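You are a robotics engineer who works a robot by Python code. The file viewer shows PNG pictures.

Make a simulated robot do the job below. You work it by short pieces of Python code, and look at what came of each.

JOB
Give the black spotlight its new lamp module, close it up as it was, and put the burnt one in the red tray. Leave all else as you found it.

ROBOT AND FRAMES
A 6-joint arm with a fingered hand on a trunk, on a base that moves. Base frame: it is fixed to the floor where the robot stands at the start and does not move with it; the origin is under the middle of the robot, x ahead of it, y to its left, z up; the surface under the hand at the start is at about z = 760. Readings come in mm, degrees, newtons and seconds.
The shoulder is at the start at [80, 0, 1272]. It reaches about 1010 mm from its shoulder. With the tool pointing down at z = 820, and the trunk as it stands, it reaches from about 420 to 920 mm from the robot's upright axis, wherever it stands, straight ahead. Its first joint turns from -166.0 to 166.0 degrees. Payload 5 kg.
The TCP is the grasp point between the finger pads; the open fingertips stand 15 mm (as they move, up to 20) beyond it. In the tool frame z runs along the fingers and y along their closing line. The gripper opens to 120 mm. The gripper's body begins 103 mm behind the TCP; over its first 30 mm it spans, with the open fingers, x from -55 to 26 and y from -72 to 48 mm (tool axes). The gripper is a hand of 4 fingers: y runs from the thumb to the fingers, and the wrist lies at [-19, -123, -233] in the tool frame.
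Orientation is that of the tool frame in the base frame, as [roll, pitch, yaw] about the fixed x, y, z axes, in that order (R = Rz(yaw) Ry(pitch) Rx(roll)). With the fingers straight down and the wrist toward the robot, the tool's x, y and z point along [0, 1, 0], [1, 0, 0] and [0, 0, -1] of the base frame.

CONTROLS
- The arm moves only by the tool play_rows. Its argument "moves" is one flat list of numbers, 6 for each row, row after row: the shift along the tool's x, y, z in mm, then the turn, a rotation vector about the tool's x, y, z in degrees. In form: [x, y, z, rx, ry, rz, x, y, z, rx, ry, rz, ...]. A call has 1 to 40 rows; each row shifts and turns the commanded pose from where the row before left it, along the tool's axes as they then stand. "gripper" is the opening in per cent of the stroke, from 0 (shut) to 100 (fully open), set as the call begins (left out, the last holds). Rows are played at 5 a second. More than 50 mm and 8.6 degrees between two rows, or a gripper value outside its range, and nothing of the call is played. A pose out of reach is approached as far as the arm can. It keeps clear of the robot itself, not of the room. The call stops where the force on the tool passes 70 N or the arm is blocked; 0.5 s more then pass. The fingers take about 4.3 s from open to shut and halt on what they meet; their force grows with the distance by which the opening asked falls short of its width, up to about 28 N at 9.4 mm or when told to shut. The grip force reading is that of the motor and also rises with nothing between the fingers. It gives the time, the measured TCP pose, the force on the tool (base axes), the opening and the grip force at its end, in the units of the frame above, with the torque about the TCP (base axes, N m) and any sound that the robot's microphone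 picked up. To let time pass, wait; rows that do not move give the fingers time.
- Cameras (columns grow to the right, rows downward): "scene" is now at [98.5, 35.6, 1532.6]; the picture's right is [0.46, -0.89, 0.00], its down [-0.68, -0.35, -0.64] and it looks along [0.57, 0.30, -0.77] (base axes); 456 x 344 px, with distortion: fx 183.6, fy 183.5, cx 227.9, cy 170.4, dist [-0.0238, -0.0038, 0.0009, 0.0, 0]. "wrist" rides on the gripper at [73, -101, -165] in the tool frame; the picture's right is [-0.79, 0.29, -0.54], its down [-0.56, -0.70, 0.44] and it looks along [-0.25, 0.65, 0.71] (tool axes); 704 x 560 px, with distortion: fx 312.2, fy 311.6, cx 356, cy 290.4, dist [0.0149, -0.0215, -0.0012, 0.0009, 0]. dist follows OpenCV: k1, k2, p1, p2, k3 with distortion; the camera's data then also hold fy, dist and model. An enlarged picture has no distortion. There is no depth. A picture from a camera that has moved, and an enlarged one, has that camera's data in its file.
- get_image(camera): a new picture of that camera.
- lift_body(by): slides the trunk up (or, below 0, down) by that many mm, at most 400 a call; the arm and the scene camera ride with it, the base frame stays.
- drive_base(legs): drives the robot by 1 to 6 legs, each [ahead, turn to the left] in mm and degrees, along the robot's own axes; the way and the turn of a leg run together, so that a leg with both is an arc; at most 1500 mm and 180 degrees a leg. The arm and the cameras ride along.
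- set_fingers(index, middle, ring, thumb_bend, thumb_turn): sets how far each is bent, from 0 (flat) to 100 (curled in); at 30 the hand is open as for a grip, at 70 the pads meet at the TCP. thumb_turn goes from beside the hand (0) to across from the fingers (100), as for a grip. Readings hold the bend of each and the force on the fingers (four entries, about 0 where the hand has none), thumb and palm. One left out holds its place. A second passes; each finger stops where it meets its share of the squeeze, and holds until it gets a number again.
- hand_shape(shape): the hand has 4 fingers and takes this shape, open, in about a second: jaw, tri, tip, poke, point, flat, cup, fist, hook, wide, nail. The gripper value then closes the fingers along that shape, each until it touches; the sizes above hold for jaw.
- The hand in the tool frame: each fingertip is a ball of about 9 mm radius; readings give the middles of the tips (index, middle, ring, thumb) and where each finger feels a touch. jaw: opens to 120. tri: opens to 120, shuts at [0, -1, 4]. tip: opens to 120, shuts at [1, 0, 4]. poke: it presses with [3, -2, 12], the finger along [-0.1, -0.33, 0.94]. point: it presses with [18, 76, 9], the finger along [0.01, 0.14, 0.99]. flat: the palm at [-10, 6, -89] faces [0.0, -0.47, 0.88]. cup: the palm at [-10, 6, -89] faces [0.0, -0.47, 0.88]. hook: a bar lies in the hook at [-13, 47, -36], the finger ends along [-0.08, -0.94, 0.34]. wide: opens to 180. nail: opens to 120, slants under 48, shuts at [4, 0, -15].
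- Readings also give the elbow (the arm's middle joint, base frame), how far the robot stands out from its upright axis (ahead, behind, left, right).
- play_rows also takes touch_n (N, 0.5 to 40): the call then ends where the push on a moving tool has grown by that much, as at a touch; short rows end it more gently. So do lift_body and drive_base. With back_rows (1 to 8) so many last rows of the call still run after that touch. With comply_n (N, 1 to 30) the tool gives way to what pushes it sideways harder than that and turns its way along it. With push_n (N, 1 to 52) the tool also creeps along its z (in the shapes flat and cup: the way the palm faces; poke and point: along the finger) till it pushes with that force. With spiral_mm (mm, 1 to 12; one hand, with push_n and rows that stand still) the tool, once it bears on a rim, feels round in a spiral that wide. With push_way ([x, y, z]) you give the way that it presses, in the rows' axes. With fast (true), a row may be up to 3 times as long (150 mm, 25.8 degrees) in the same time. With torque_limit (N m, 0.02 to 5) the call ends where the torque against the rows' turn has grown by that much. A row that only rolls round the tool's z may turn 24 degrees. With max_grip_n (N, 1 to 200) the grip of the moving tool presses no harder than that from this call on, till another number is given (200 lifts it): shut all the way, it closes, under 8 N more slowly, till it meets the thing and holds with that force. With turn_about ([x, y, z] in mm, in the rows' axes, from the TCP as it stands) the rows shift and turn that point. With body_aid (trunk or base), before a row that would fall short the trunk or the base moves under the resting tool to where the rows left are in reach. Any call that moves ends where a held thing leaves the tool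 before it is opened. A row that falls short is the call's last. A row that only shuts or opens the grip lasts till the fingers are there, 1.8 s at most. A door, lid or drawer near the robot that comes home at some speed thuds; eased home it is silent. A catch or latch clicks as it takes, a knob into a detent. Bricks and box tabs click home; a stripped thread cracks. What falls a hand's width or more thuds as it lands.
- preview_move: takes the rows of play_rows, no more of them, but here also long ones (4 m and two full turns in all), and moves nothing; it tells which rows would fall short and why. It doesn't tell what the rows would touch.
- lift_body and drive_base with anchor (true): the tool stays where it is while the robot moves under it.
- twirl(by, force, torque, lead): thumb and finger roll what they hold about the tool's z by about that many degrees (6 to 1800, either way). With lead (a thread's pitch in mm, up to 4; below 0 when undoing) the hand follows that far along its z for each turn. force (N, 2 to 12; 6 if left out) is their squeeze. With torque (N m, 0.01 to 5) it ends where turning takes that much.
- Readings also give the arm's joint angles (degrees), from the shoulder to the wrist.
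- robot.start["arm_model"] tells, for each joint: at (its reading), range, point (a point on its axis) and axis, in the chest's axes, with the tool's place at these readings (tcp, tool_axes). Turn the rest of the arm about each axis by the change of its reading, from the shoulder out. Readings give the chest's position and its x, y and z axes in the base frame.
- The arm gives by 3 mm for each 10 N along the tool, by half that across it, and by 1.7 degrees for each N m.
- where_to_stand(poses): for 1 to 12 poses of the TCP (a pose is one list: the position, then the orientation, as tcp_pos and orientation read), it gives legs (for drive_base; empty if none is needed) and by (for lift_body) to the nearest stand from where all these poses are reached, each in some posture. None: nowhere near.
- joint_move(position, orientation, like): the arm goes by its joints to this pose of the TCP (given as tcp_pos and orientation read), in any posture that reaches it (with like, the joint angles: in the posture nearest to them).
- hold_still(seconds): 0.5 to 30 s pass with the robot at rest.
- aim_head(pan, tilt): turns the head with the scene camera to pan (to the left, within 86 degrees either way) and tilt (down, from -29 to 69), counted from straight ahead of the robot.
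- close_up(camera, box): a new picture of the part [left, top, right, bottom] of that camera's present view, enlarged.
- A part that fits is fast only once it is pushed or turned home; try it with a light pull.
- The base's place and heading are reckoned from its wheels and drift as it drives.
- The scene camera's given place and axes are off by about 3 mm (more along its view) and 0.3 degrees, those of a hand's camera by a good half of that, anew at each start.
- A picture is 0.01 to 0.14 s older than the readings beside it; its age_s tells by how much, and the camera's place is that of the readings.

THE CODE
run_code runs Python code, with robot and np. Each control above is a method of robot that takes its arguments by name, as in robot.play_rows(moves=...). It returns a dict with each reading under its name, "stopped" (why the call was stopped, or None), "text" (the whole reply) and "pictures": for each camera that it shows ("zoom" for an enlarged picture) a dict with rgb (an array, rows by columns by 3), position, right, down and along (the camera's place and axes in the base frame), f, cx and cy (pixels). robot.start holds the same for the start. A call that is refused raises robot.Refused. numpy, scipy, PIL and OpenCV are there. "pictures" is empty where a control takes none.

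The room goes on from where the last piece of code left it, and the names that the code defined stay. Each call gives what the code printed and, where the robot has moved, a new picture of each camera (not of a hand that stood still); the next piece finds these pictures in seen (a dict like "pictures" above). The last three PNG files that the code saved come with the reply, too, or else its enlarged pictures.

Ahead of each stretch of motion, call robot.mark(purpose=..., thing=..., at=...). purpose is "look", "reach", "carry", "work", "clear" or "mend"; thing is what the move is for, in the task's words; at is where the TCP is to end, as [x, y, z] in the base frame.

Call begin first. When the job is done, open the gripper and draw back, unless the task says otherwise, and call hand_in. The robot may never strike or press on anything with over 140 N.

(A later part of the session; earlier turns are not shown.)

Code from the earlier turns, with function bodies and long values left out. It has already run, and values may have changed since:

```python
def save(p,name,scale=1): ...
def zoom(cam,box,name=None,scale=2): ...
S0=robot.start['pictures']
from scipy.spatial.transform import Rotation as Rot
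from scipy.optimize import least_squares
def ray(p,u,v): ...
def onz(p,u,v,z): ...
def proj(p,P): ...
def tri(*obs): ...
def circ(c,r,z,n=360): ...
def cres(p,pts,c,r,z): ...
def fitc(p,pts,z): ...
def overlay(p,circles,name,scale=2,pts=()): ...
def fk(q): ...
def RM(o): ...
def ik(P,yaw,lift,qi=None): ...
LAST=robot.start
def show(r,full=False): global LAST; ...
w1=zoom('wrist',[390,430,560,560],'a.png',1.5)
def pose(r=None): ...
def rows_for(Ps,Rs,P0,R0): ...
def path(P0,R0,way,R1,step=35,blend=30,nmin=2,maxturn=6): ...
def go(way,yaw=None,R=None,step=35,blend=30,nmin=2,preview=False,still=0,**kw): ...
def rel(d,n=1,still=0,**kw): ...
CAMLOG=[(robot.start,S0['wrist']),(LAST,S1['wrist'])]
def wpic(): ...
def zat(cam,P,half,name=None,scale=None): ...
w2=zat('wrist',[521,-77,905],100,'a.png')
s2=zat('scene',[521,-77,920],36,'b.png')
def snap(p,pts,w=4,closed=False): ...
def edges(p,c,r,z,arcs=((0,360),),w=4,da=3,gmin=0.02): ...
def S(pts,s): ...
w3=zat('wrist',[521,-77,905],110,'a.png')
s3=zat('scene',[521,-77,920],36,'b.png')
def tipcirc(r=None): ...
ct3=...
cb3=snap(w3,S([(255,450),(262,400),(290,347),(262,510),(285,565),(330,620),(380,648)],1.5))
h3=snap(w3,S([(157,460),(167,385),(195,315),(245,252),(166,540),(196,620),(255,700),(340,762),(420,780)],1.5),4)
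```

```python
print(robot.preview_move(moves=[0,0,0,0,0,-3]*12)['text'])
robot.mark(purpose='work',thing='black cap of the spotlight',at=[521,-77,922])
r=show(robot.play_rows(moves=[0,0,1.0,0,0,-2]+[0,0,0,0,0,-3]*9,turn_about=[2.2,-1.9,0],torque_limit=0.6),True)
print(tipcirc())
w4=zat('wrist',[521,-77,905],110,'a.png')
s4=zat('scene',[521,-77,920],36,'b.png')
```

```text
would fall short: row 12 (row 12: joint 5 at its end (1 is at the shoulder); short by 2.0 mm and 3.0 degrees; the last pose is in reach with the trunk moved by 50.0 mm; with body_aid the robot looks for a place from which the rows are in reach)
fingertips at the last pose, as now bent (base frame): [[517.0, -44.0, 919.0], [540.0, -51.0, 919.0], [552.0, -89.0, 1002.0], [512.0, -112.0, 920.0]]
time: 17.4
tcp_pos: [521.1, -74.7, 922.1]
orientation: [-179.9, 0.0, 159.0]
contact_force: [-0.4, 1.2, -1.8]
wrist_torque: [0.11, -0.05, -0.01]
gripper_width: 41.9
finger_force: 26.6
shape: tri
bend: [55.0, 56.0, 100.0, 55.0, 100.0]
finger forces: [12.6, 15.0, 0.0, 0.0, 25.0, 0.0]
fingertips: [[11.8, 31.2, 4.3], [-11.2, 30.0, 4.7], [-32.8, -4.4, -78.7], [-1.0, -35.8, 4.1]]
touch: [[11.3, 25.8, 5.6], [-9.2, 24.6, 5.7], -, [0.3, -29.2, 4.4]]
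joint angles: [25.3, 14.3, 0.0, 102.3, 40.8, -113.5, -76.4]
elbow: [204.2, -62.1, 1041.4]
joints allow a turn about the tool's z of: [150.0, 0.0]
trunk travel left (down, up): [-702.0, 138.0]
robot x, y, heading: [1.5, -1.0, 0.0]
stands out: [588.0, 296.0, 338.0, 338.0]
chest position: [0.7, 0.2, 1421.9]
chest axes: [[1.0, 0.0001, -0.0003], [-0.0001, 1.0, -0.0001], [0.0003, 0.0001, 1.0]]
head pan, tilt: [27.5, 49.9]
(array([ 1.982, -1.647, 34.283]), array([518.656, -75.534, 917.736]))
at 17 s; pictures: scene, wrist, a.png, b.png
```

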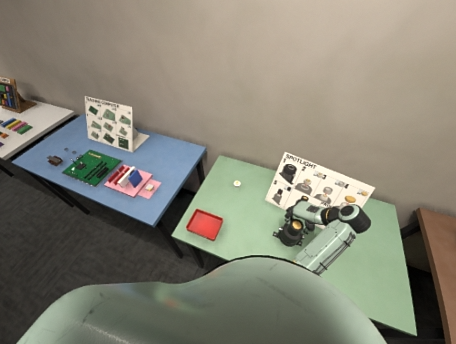

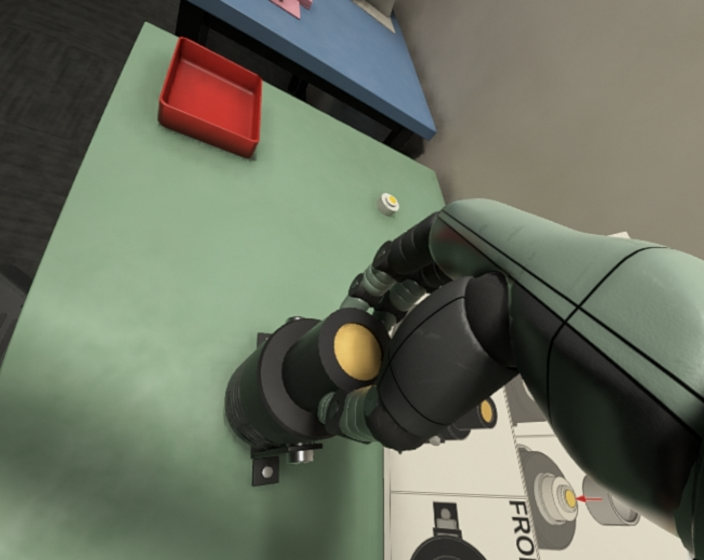

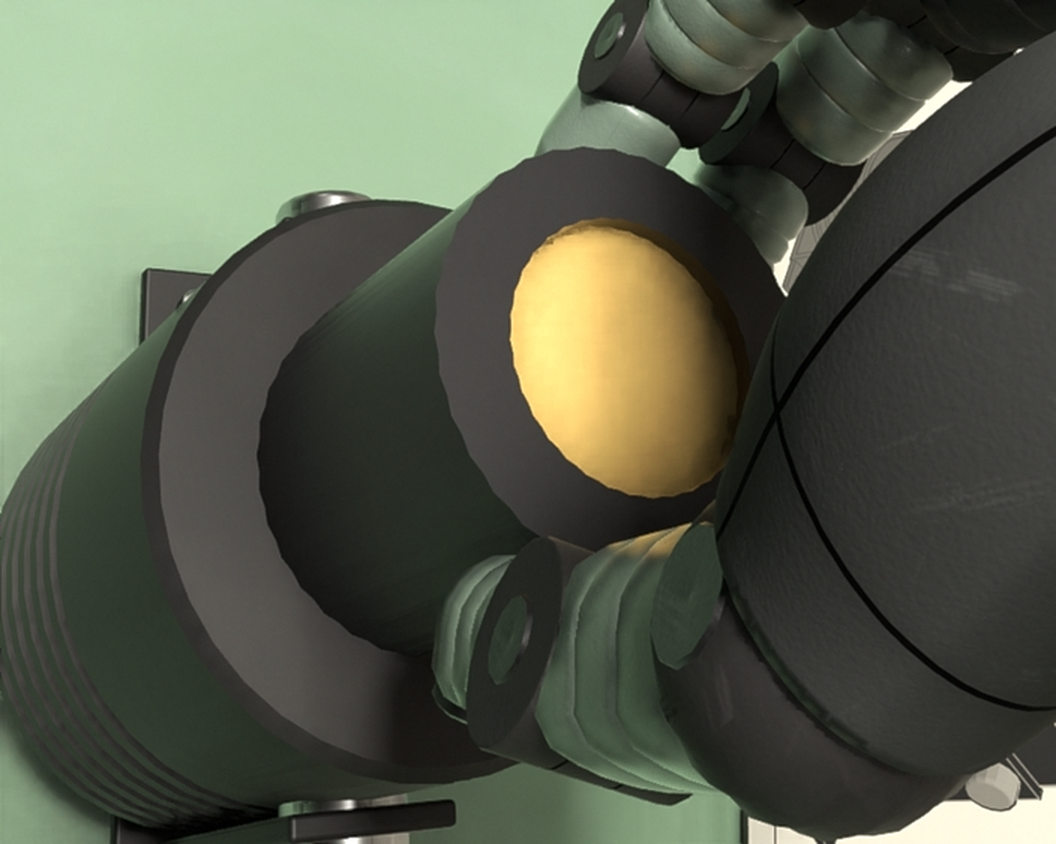

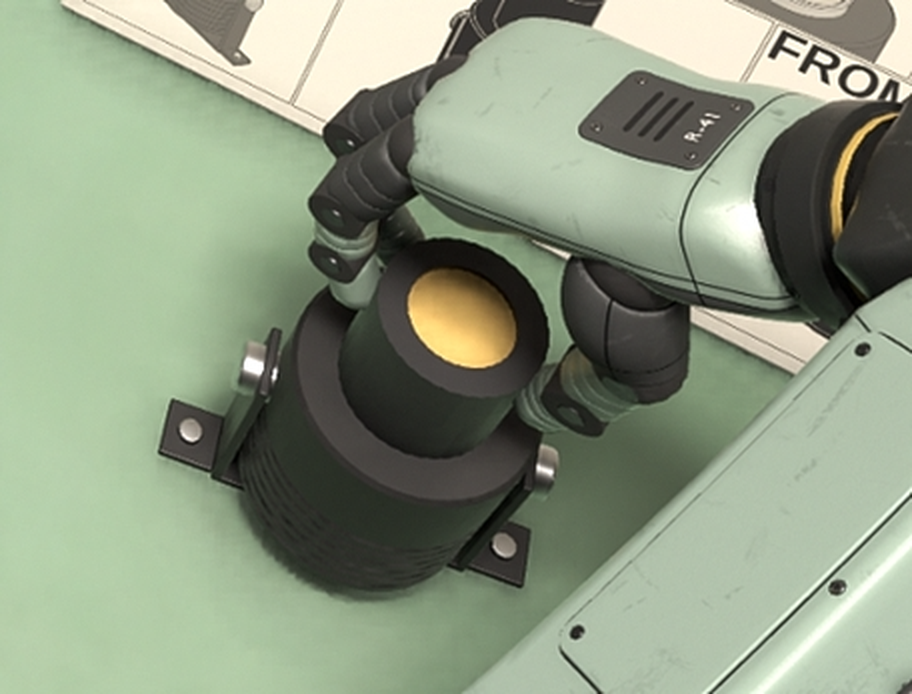

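```python
CAP_OPEN=LAST
robot.mark(purpose='work',thing='black cap of the spotlight',at=[521,-75,930])
r=show(robot.play_rows(moves=[0,0,-1.5,0,0,0]*5+[0.]*12,touch_n=8),True)
print(tipcirc())
w5=zat('wrist',[521,-77,905],110,'a.png')
s5=zat('scene',[521,-77,920],36,'b.png')
```

```text
time: 18.6
tcp_pos: [521.3, -74.7, 922.0]
orientation: [179.9, -0.1, 159.0]
contact_force: [-0.6, 0.6, -1.5]
wrist_torque: [0.11, -0.05, 0.04]
gripper_width: 41.8
finger_force: 26.0
shape: tri
bend: [55.0, 56.0, 100.0, 55.0, 100.0]
finger forces: [12.9, 14.0, 0.0, 0.0, 25.5, 0.0]
fingertips: [[11.8, 31.2, 4.3], [-11.2, 30.0, 4.7], [-32.8, -4.4, -78.7], [-1.0, -35.8, 4.1]]
touch: [[11.0, 24.9, 5.0], [-9.3, 24.0, 4.6], -, [-0.4, -28.5, 4.1]]
joint angles: [25.4, 14.3, 0.0, 102.2, 40.9, -113.5, -76.4]
elbow: [204.2, -62.1, 1041.4]
joints allow a turn about the tool's z of: [150.0, 0.0]
trunk travel left (down, up): [-702.0, 138.0]
robot x, y, heading: [1.5, -1.0, 0.0]
stands out: [588.0, 296.0, 338.0, 338.0]
chest position: [0.7, 0.0, 1422.0]
chest axes: [[1.0, -0.0001, -0.0003], [0.0001, 1.0, 0.0], [0.0003, 0.0, 1.0]]
head pan, tilt: [27.5, 49.9]
stopped in row 4: the force on the tool changed by as much as was asked; the commanded pose now lies on the row's line, as far along as the tool got
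(array([ 1.982, -1.647, 34.283]), array([518.855, -75.517, 917.634]))
at 19 s; pictures: scene, wrist, a.png, b.png
```

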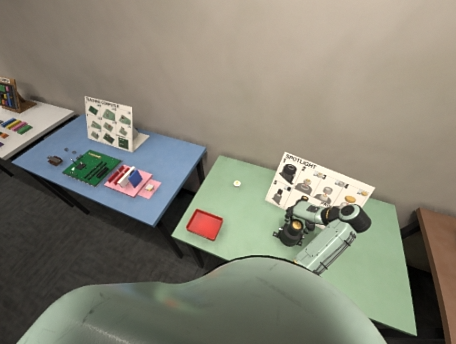

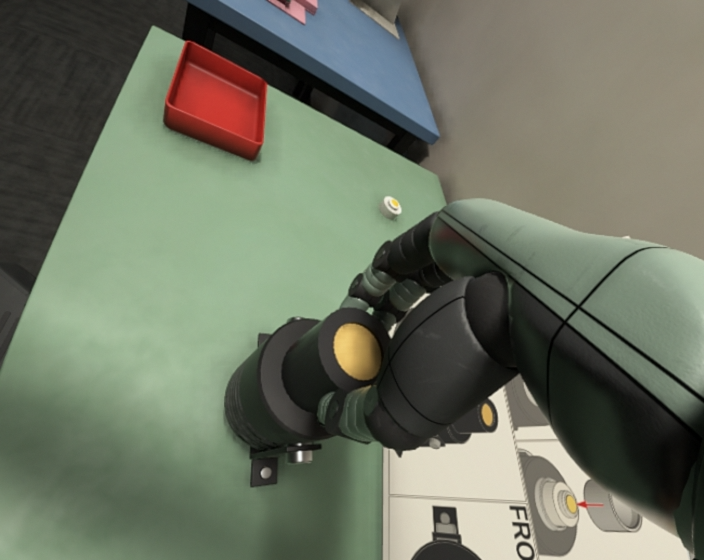

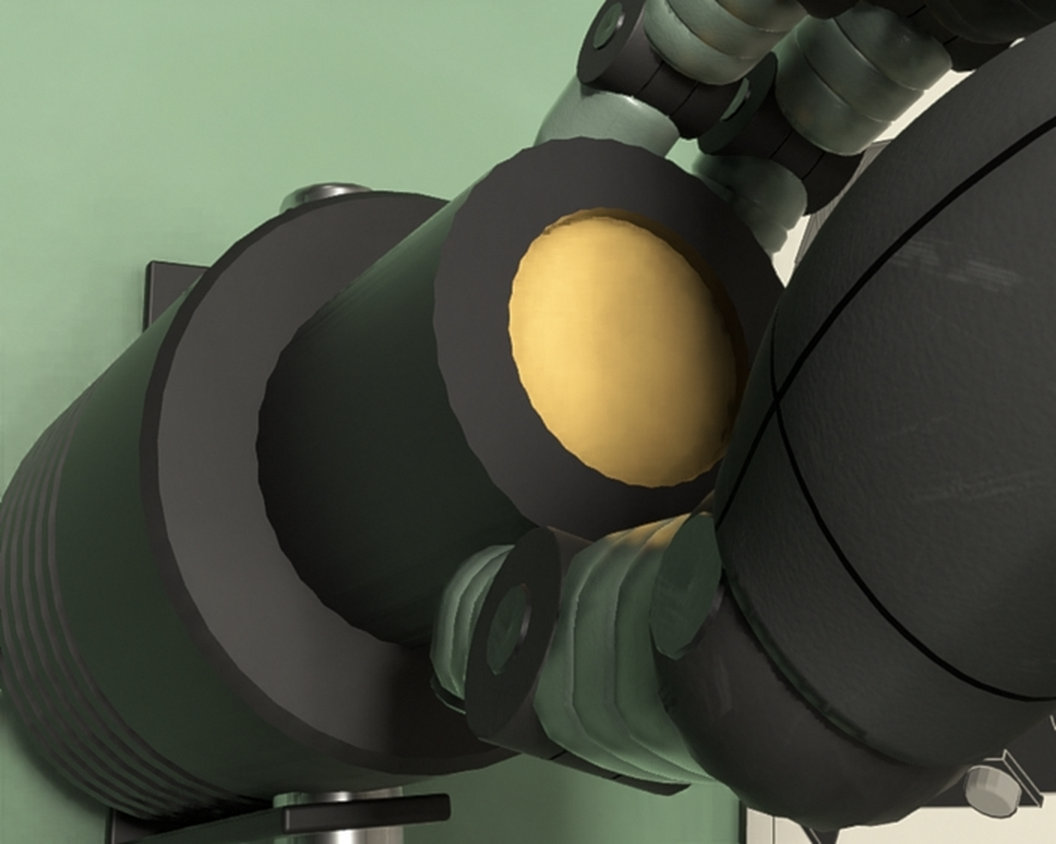

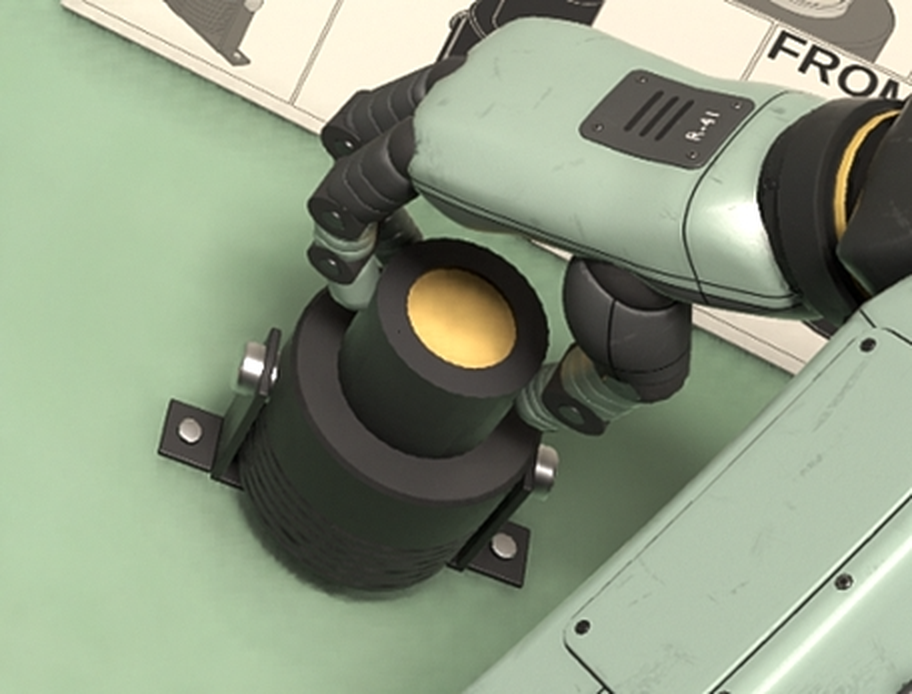

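```python
def rfit(p,c,r,z,arcs,ws=(8,4,3),da=2):
    q=np.array([c[0],c[1],r],float)
    for w in ws:
        e=edges(p,q[:2],q[2],z,arcs,w=w,da=da)
        X=np.array([onz(p,u,v,z) for u,v in e])
        s=least_squares(lambda q:np.hypot(X[:,0]-q[0],X[:,1]-q[1])-q[2],q,loss='soft_l1',f_scale=.1);q=s.x
    return q,round(float(np.median(np.abs(s.fun))),3),len(e)
def rfix(p,c,r,z,arcs,ws=(8,4,3),da=2):
    q=np.array([c[0],c[1]],float)
    for w in ws:
        e=edges(p,q,r,z,arcs,w=w,da=da)
        X=np.array([onz(p,u,v,z) for u,v in e])
        s=least_squares(lambda q:np.hypot(X[:,0]-q[0],X[:,1]-q[1])-r,q,loss='soft_l1',f_scale=.1);q=s.x
    return q,round(float(np.median(np.abs(s.fun))),3),len(e)
for nm,p,a in (('w3',w3,0),('w5',w5,29)):
    print(nm,'top',rfix(p,(518.5,-75.5),28.6,936,[(10+a,230+a)]),'bot',rfix(p,(518.5,-75.5),28.5,880,[(115+a,250+a)]),'hous',rfix(p,(519,-75.5),42.7,880,[(130+a,250+a)],ws=(4,3)))
for nm,p in (('s2',s2),('s3',s3),('s5',s5)):
    print(nm,'top',rfix(p,(521.5,-76),28.5,936,[(20,240)],ws=(4,2,2)),'in',rfix(p,(521.5,-76),18,936,[(60,250)],ws=(4,2,2)),'bot',rfix(p,(521.5,-76),28.5,880,[(100,230)],ws=(4,2,2)),'h',rfix(p,(521.5,-76),43.5,880,[(60,230)],ws=(4,2,2)))
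overlay(w5,[((518.5,-75.5),28.6,936),((518.5,-75.5),28.5,880),((518.5,-75.5),42.7,880)],'a.png',1.5)
zoom('wrist',[510,430,670,558],'b.png',1.5)
```

```text
w3 top (array([518.714, -75.531]), 0.1, 107) bot (array([518.636, -75.38 ]), 0.105, 64) hous (array([518.556, -75.386]), 0.043, 57)
w5 top (array([519.069, -75.356]), 0.11, 103) bot (array([518.931, -75.075]), 0.072, 66) hous (array([518.838, -75.083]), 0.039, 60)
s2 top (array([522.889, -76.036]), 0.013, 97) in (array([522.489, -75.915]), 0.123, 95) bot (array([522.929, -76.207]), 0.02, 65) h (array([523.646, -76.233]), 0.165, 76)
s3 top (array([522.871, -76.108]), 0.144, 92) in (array([522.494, -75.967]), 0.132, 95) bot (array([522.939, -76.298]), 0.017, 65) h (array([523.643, -76.284]), 0.147, 75)
s5 top (array([523.066, -76.098]), 0.024, 93) in (array([522.663, -76.027]), 0.12, 95) bot (array([523.103, -76.278]), 0.05, 65) h (array([523.774, -76.278]), 0.182, 76)
at 19 s; pictures: a.png, b.png
```

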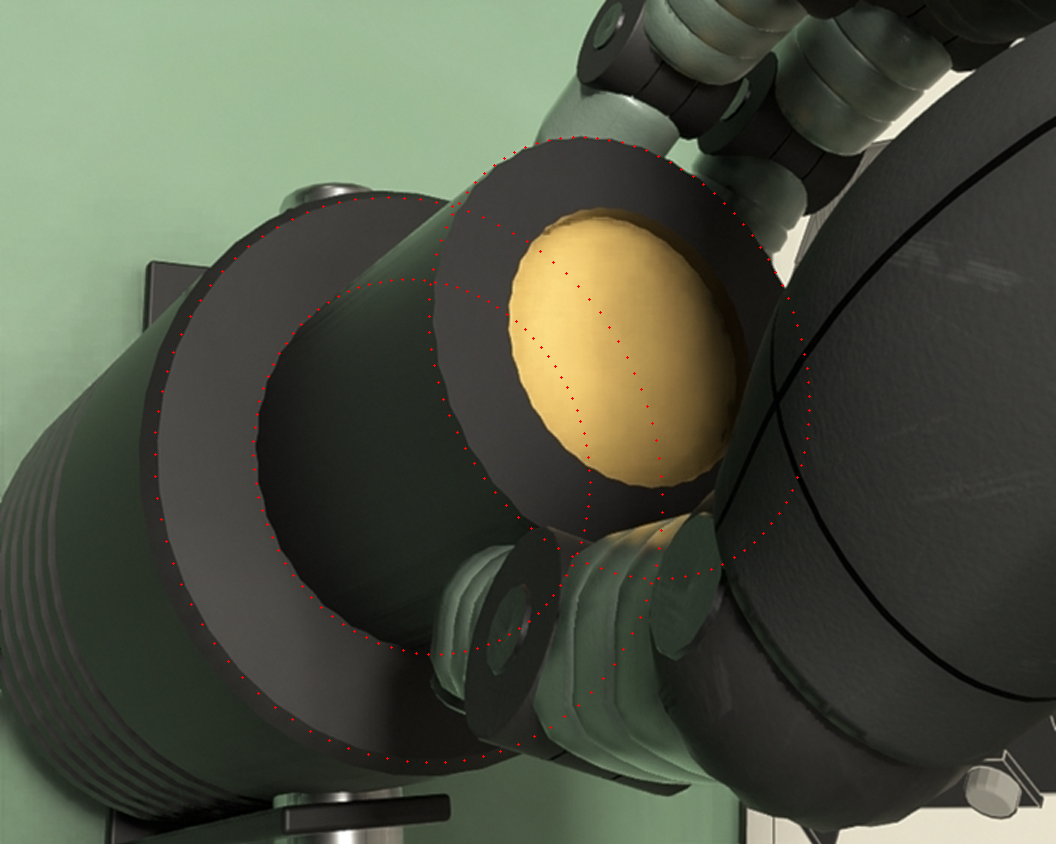

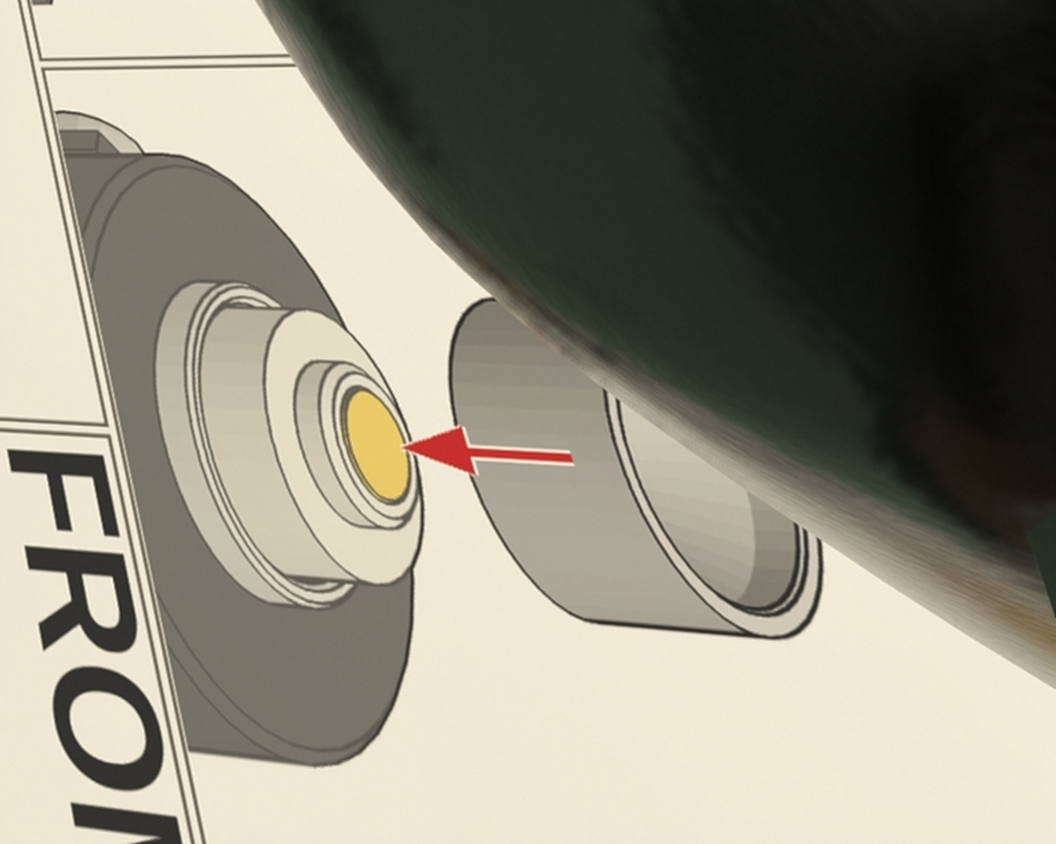

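```python
def facets(p,c,r,z,arcs,Ns=range(16,50)):
    q,_,_=rfit(p,c,r,z,arcs)
    e=edges(p,q[:2],q[2],z,arcs,w=3,da=.5);X=np.array([onz(p,u,v,z) for u,v in e])
    a=np.arctan2(X[:,1]-q[1],X[:,0]-q[0]);d=np.clip(np.hypot(X[:,0]-q[0],X[:,1]-q[1])-q[2],-.3,.3)
    F={N:np.mean(d*np.exp(1j*N*a)) for N in Ns};N=max(F,key=lambda n:abs(F[n]))
    return N,round(2*abs(F[N]),3),round(np.degrees(np.angle(F[N]))/N,2),360/N
print(facets(w2,(519.3,-75.3),28.4,936,[(-60,110)]))
print(facets(w3,(518.5,-75.5),28.6,936,[(10,110)]),facets(w3,(518.5,-75.5),28.5,880,[(115,250)]))
print(facets(w5,(518.5,-75.5),28.6,936,[(40,140)]),facets(w5,(518.5,-75.5),28.5,880,[(145,280)]))
CT=np.mean([pose(r)[1].T@(p['position']-pose(r)[0]) for r,p in CAMLOG],axis=0)
CR=Rot.from_matrix([pose(r)[1].T@np.c_[p['right'],p['down'],p['along']] for r,p in CAMLOG]).mean().as_matrix()
def campose(p):
    R=np.c_[p['right'],p['down'],p['along']]@CR.T
    return p['position']-R@CT,Rot.from_matrix(R).as_euler('xyz',degrees=True)
print(CT)
for p in (S0['wrist'],w1,w2,w3,w4,w5): print(campose(p),p['age_s'])
```

```text
(36, np.float64(0.131), np.float64(-4.42), 10.0)
(36, np.float64(0.101), np.float64(-4.7), 10.0) (36, np.float64(0.121), np.float64(-4.38), 10.0)
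(36, np.float64(0.119), np.float64(-3.99), 10.0) (36, np.float64(0.113), np.float64(-4.01), 10.0)
[  71.95  -100.657 -165.214]
(array([493.007, 253.785, 880.575]), array([-179.923,   -0.059,   89.98 ])) 0.073
(array([ 492.244,  251.955, 1029.764]), array([179.974,  -0.052,  89.922])) 0.089
(array([520.204, -76.633, 957.331]), array([179.765,  -0.222, 129.706])) 0.065
(array([519.661, -76.589, 921.134]), array([179.985,   0.333, 130.292])) 0.066
(array([520.727, -76.493, 921.712]), array([-179.88 ,    0.029,  158.983])) 0.094
(array([520.886, -74.838, 921.424]), array([179.95 ,  -0.126, 159.063])) 0.088
at 19 s; pictures: none, as the robot has not moved
```

```python
AXIS=np.array([518.7,-75.3])
P,R=pose();d=R.T@(np.array([520.0,-75.9,921.5])-P)
rows=[0.]*6+[float(d[0]),float(d[1]),float(d[2]),0,0,5]+sum([[0,0,0,0,0,a] for a in (10,14,15,15,15,12,6,2)],[])
print(robot.preview_move(moves=rows)['text'])
robot.mark(purpose='reach',thing='black cap of the spotlight',at=[520,-75.9,921.5])
r=show(robot.play_rows(moves=rows,gripper=60))
r=show(robot.play_rows(moves=[0.]*6*2,gripper=0,max_grip_n=22),True)
print(tipcirc())
w6=zat('wrist',[521,-77,905],110,'a.png')
print(campose(w6),facets(w6,AXIS,28.5,880,[(50,185)]))
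```

```text
every row is in reach
fingertips at the last pose, as now bent (base frame): [[553.0, -79.0, 917.0], [542.0, -99.0, 917.0], [501.0, -104.0, 1000.0], [486.0, -62.0, 918.0]]
stopped: None
time: 22.0 | tcp_pos: [520.0, -75.2, 921.6] | orientation: [179.8, 0.2, 65.0] | contact_force: [0.0, 0.5, -0.1] | wrist_torque: [0.01, 0.0, 0.0] | gripper_width: 73.5 | finger_force: 0.0 | finger forces: [0.0, 0.1, 0.0, 0.1, 0.0, 0.1] | fingertips: [[10.2, 44.0, 4.9], [-12.2, 45.3, 4.8], [-32.7, -9.1, -65.9], [-0.3, -46.4, 4.5]] | joints allow a turn about the tool's z of: [60.0, -90.0]
time: 24.1
tcp_pos: [519.6, -75.7, 922.1]
orientation: [179.8, 0.2, 65.1]
contact_force: [1.3, -1.6, 0.1]
mean force: [0.44, -0.26, 0.06]
wrist_torque: [0.02, 0.03, 0.01]
gripper_width: 46.6
finger_force: 21.7
shape: tri
bend: [56.0, 56.0, 100.0, 55.0, 100.0]
finger forces: [11.7, 11.7, 0.0, 0.0, 21.4, 0.0]
fingertips: [[10.1, 29.9, 4.9], [-11.4, 30.0, 5.3], [-33.0, -8.1, -74.1], [0.3, -37.7, 2.2]]
touch: [[10.4, 23.9, 5.3], [-9.3, 24.6, 5.0], -, [0.3, -31.2, 3.3]]
joint angles: [7.4, -3.9, 0.0, 124.6, -10.7, -85.0, 14.9]
elbow: [91.1, -0.6, 1014.5]
joints allow a turn about the tool's z of: [60.0, -90.0]
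trunk travel left (down, up): [-702.0, 138.0]
robot x, y, heading: [1.5, -1.0, 0.0]
stands out: [588.0, 296.0, 338.0, 338.0]
chest position: [0.2, -0.2, 1423.4]
chest axes: [[1.0, 0.0, -0.0002], [0.0, 1.0, 0.0001], [0.0002, -0.0001, 1.0]]
head pan, tilt: [27.5, 49.9]
(array([-0.803, -3.03 , 34.688]), array([516.521, -75.172, 917.959]))
(array([519.303, -76.268, 921.029]), array([179.904,   0.222,  65.162])) (36, np.float64(0.119), np.float64(-4.43), 10.0)
at 24 s; pictures: scene, wrist, a.png
```

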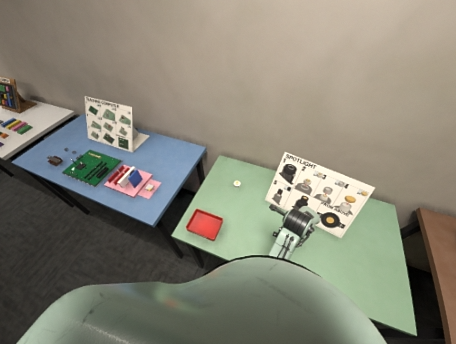

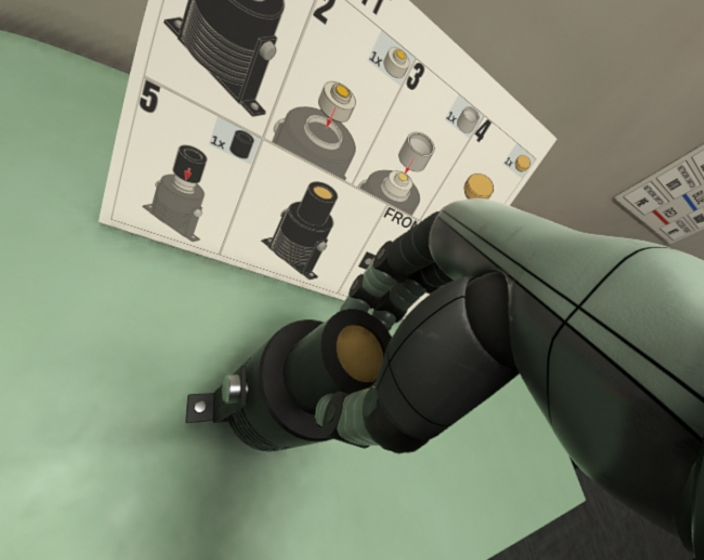

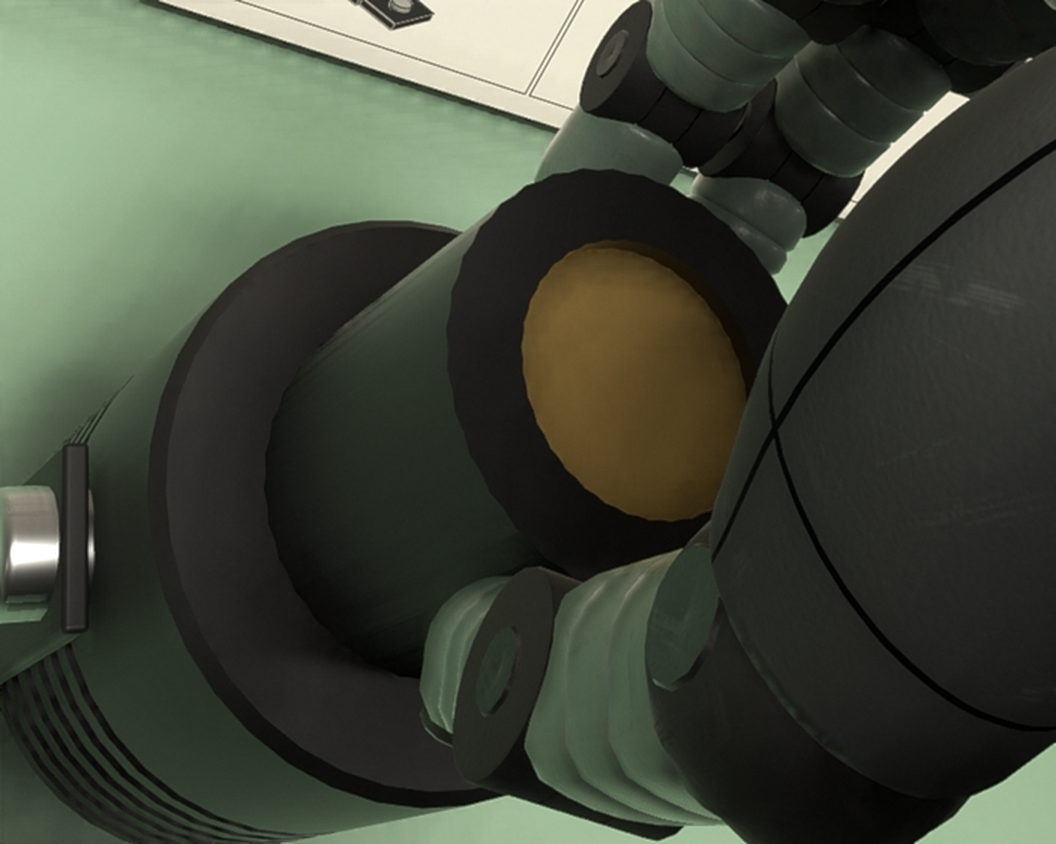

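```python
zoom('wrist',[125,120,265,245],'a.png',1.5)
zoom('wrist',[365,100,540,225],'b.png',1.5)
zoom('wrist',[270,40,420,180],'c.png',1.5)
```

```text
at 24 s; pictures: a.png, b.png, c.png
```

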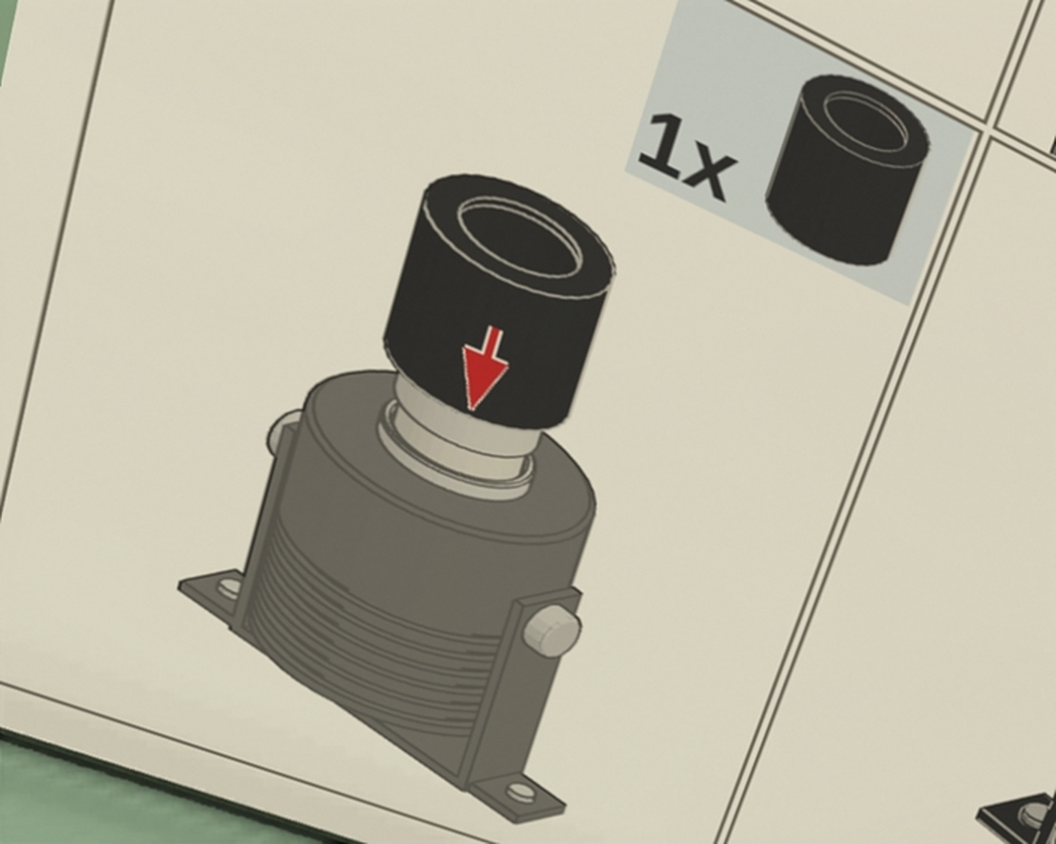

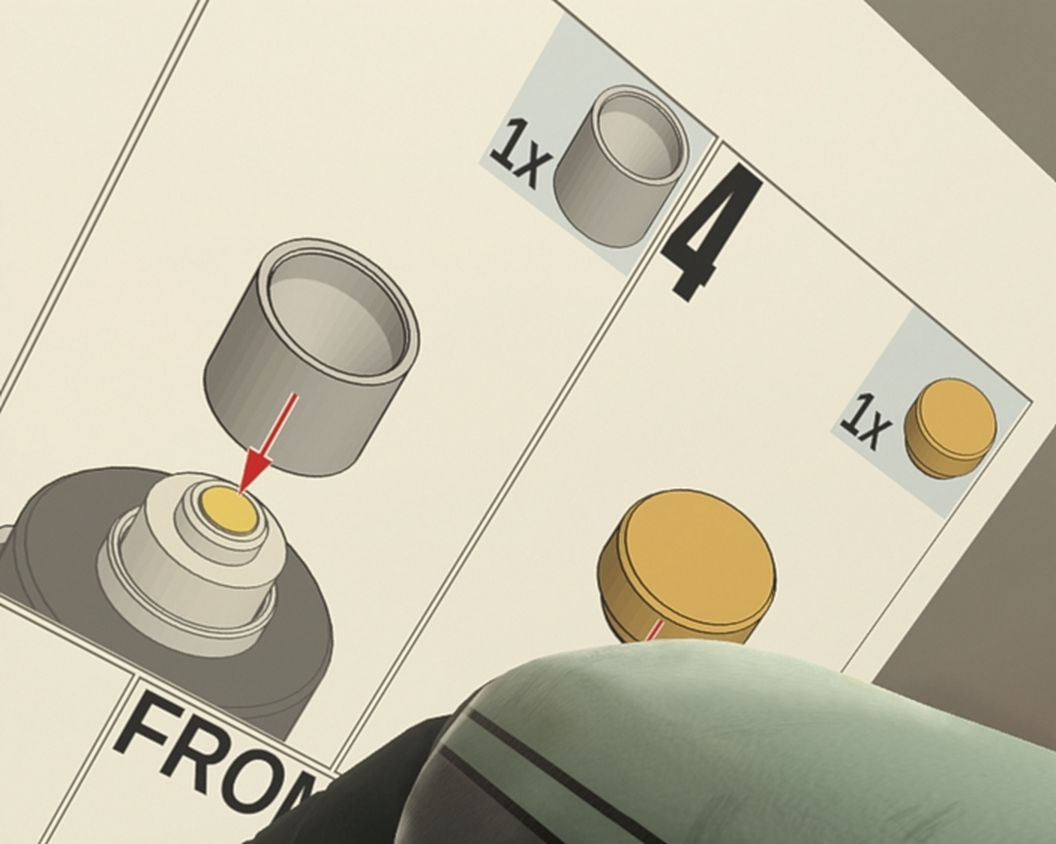

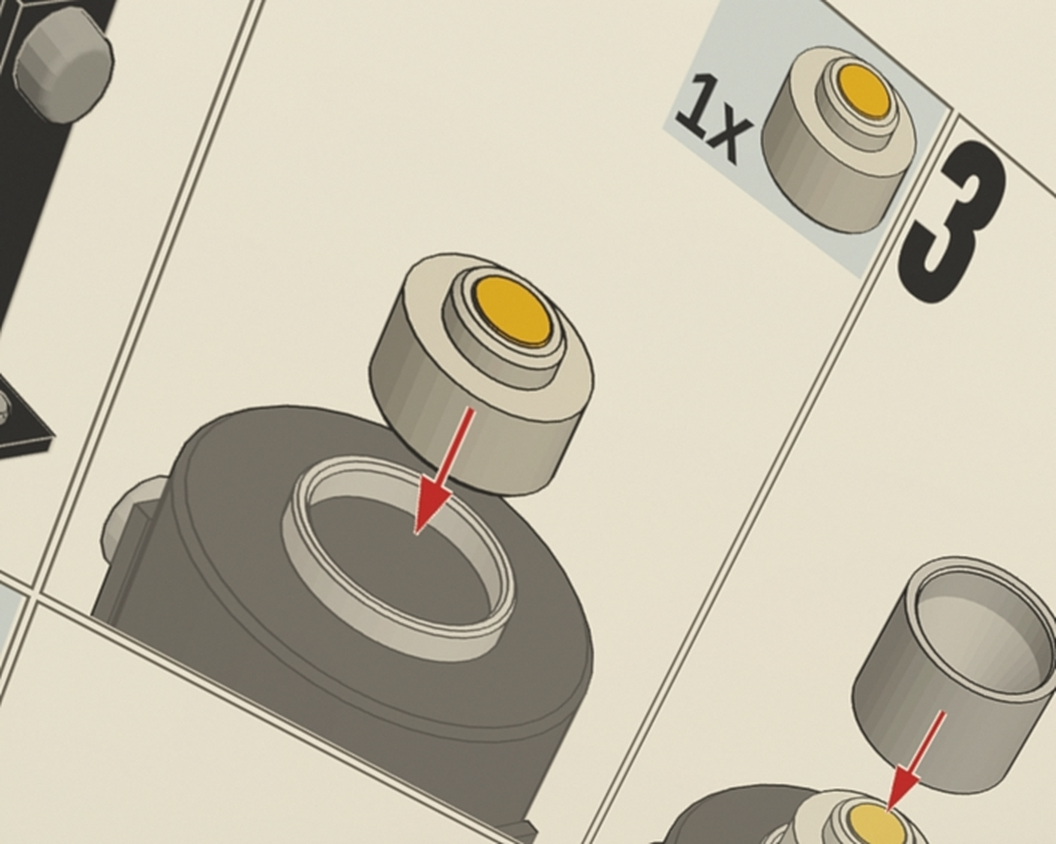

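```python
def intool(p,P):
    T,e=campose(p);return RM(e).T@(np.array(P)-T)
q=rfix(w6,AXIS,28.6,936,[(-55,165)]);print(q,intool(w6,[*q[0],936]),intool(w3,[518.714,-75.53,936]),intool(w5,[519.07,-75.36,936]))
robot.mark(purpose='work',thing='black cap of the spotlight',at=[520,-75,923])
r=show(robot.play_rows(moves=[0,0,-1.5,0,0,-3]+[0,0,0,0,0,-4.4]*5+[0.]*12,turn_about=[0,-2.6,0],torque_limit=0.4),True)
w7=zat('wrist',[521,-77,905],110,'a.png')
print(campose(w7),facets(w7,AXIS,28.5,880,[(75,210)]))
```

```text
(array([517.866, -75.804]), 0.097, 108) [ -0.24   -1.474 -14.973] [  1.334  -0.034 -14.874] [  1.542  -1.124 -14.573]
time: 25.9
tcp_pos: [521.5, -75.7, 922.8]
orientation: [179.9, 0.5, 90.0]
contact_force: [1.7, -1.9, -3.5]
mean force: [1.54, -2.35, -4.07]
wrist_torque: [0.01, -0.02, -0.06]
gripper_width: 45.2
finger_force: 21.5
shape: tri
bend: [56.0, 56.0, 100.0, 55.0, 100.0]
finger forces: [10.5, 12.1, 0.0, 0.0, 20.8, 0.1]
fingertips: [[10.1, 29.9, 4.9], [-11.6, 29.6, 5.1], [-34.7, -5.3, -77.8], [0.3, -37.7, 2.2]]
touch: [[8.7, 24.2, 5.4], [-9.9, 25.1, 5.1], -, [0.4, -31.3, 3.7]]
joint angles: [16.4, -2.8, 0.0, 123.6, 9.5, -85.0, -14.4]
elbow: [98.5, -3.8, 1018.0]
joints allow a turn about the tool's z of: [80.0, -70.0]
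trunk travel left (down, up): [-702.0, 138.0]
robot x, y, heading: [1.5, -1.0, 0.0]
stands out: [595.0, 296.0, 338.0, 338.0]
chest position: [0.2, 0.3, 1422.3]
chest axes: [[1.0, 0.0, -0.0006], [0.0, 1.0, 0.0004], [0.0006, -0.0004, 1.0]]
head pan, tilt: [27.5, 49.9]
(array([518.758, -76.141, 920.821]), array([-179.87 ,    0.519,   90.062])) (36, np.float64(0.122), np.float64(-0.03), 10.0)
at 26 s; pictures: scene, wrist, a.png
```

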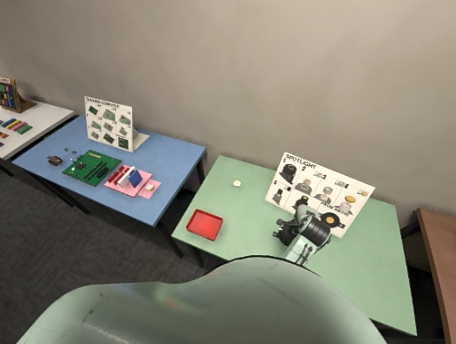

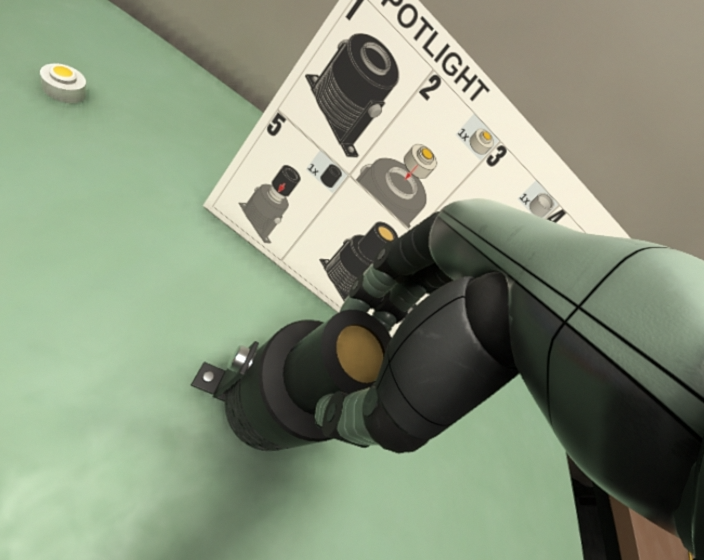

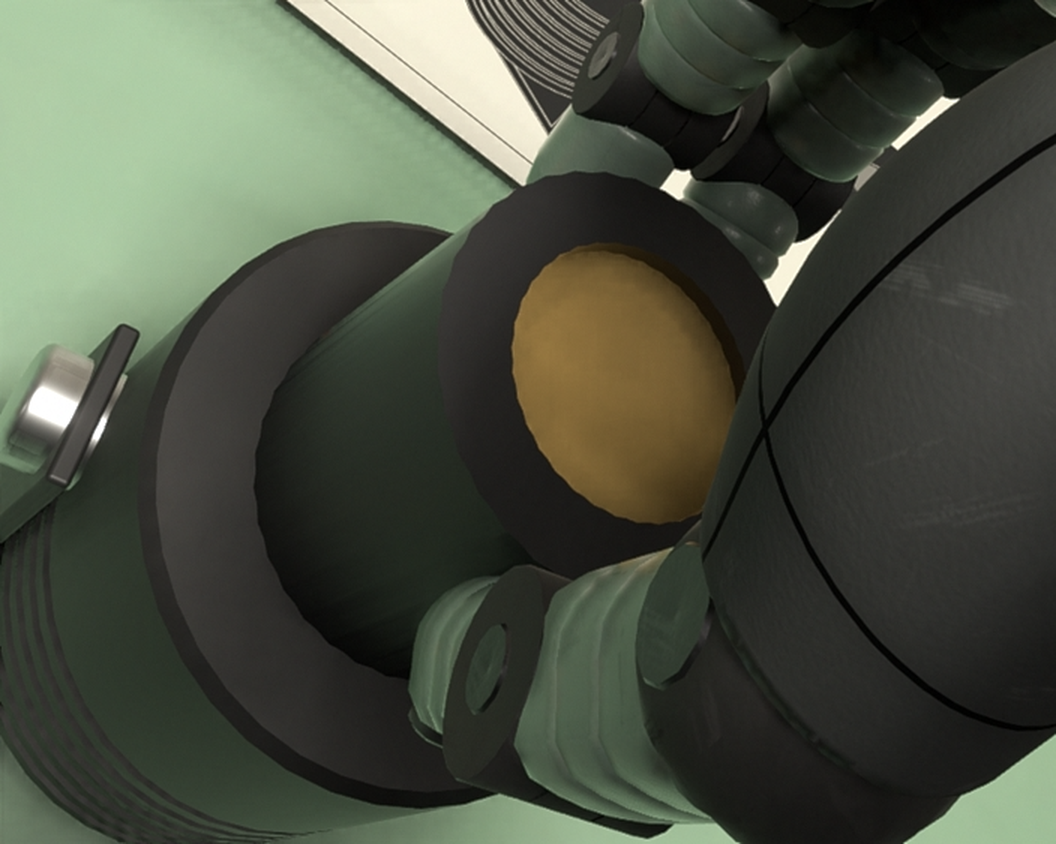

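```python
robot.mark(purpose='work',thing='black cap of the spotlight',at=[520.5,-74,923])
r=show(robot.play_rows(moves=[0,0,0,0,0,-3]+[0,0,0,0,0,-6]*6+[0,0,0,0,0,-3]+[0.]*12,turn_about=[0,-2.6,0],torque_limit=0.3),True)
w8=zat('wrist',[521,-77,905],110,'a.png')
s8=zat('scene',[521,-77,920],36,'b.png')
print(campose(w8),facets(w8,AXIS,28.5,880,[(115,250)]))
for nm,p,a in (('w3',w3,0),('w7',w7,-40),('w8',w8,r['orientation'][2]-130)):
    print(nm,'top',rfix(p,(518.5,-75.5),28.6,936,[(10+a,230+a)]),'bot',rfix(p,(518.5,-75.5),28.5,880,[(115+a,250+a)]),'hous',rfix(p,(519,-75.5),42.7,880,[(130+a,250+a)],ws=(4,3)))
```

```text
time: 28.0
tcp_pos: [519.1, -75.2, 922.0]
orientation: [-179.7, 0.3, 132.3]
contact_force: [4.3, -0.9, -4.2]
mean force: [3.45, -0.93, -2.96]
wrist_torque: [0.05, -0.09, -0.01]
gripper_width: 45.2
finger_force: 22.2
shape: tri
bend: [56.0, 56.0, 100.0, 55.0, 100.0]
finger forces: [11.0, 12.8, 0.1, 0.1, 20.9, 0.0]
fingertips: [[10.1, 29.9, 4.9], [-11.6, 29.6, 5.1], [-34.7, -5.3, -77.8], [-1.2, -38.1, 3.1]]
touch: [[8.5, 24.4, 4.7], [-10.0, 24.2, 4.9], -, [-0.2, -30.9, 3.7]]
joint angles: [25.1, 6.4, 0.0, 113.1, 34.1, -101.0, -55.3]
elbow: [156.0, -36.9, 1022.2]
joints allow a turn about the tool's z of: [130.0, -30.0]
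trunk travel left (down, up): [-702.0, 138.0]
robot x, y, heading: [1.5, -1.0, 0.0]
stands out: [590.0, 296.0, 338.0, 338.0]
chest position: [2.3, 0.1, 1421.9]
chest axes: [[1.0, 0.0001, -0.001], [-0.0001, 1.0, 0.0003], [0.001, -0.0003, 1.0]]
head pan, tilt: [27.5, 49.9]
(array([519.062, -73.613, 921.307]), array([-179.671,    0.317,  132.389])) (36, np.float64(0.132), np.float64(2.71), 10.0)
w3 top (array([518.714, -75.531]), 0.1, 107) bot (array([518.636, -75.38 ]), 0.105, 64) hous (array([518.556, -75.386]), 0.043, 57)
w7 top (array([516.733, -76.359]), 0.125, 106) bot (array([517.016, -76.18 ]), 0.103, 62) hous (array([516.97 , -76.119]), 0.041, 60)
w8 top (array([518.29 , -75.265]), 0.103, 102) bot (array([518.206, -75.081]), 0.084, 63) hous (array([518.029, -75.079]), 0.031, 51)
at 28 s; pictures: scene, wrist, a.png, b.png
```

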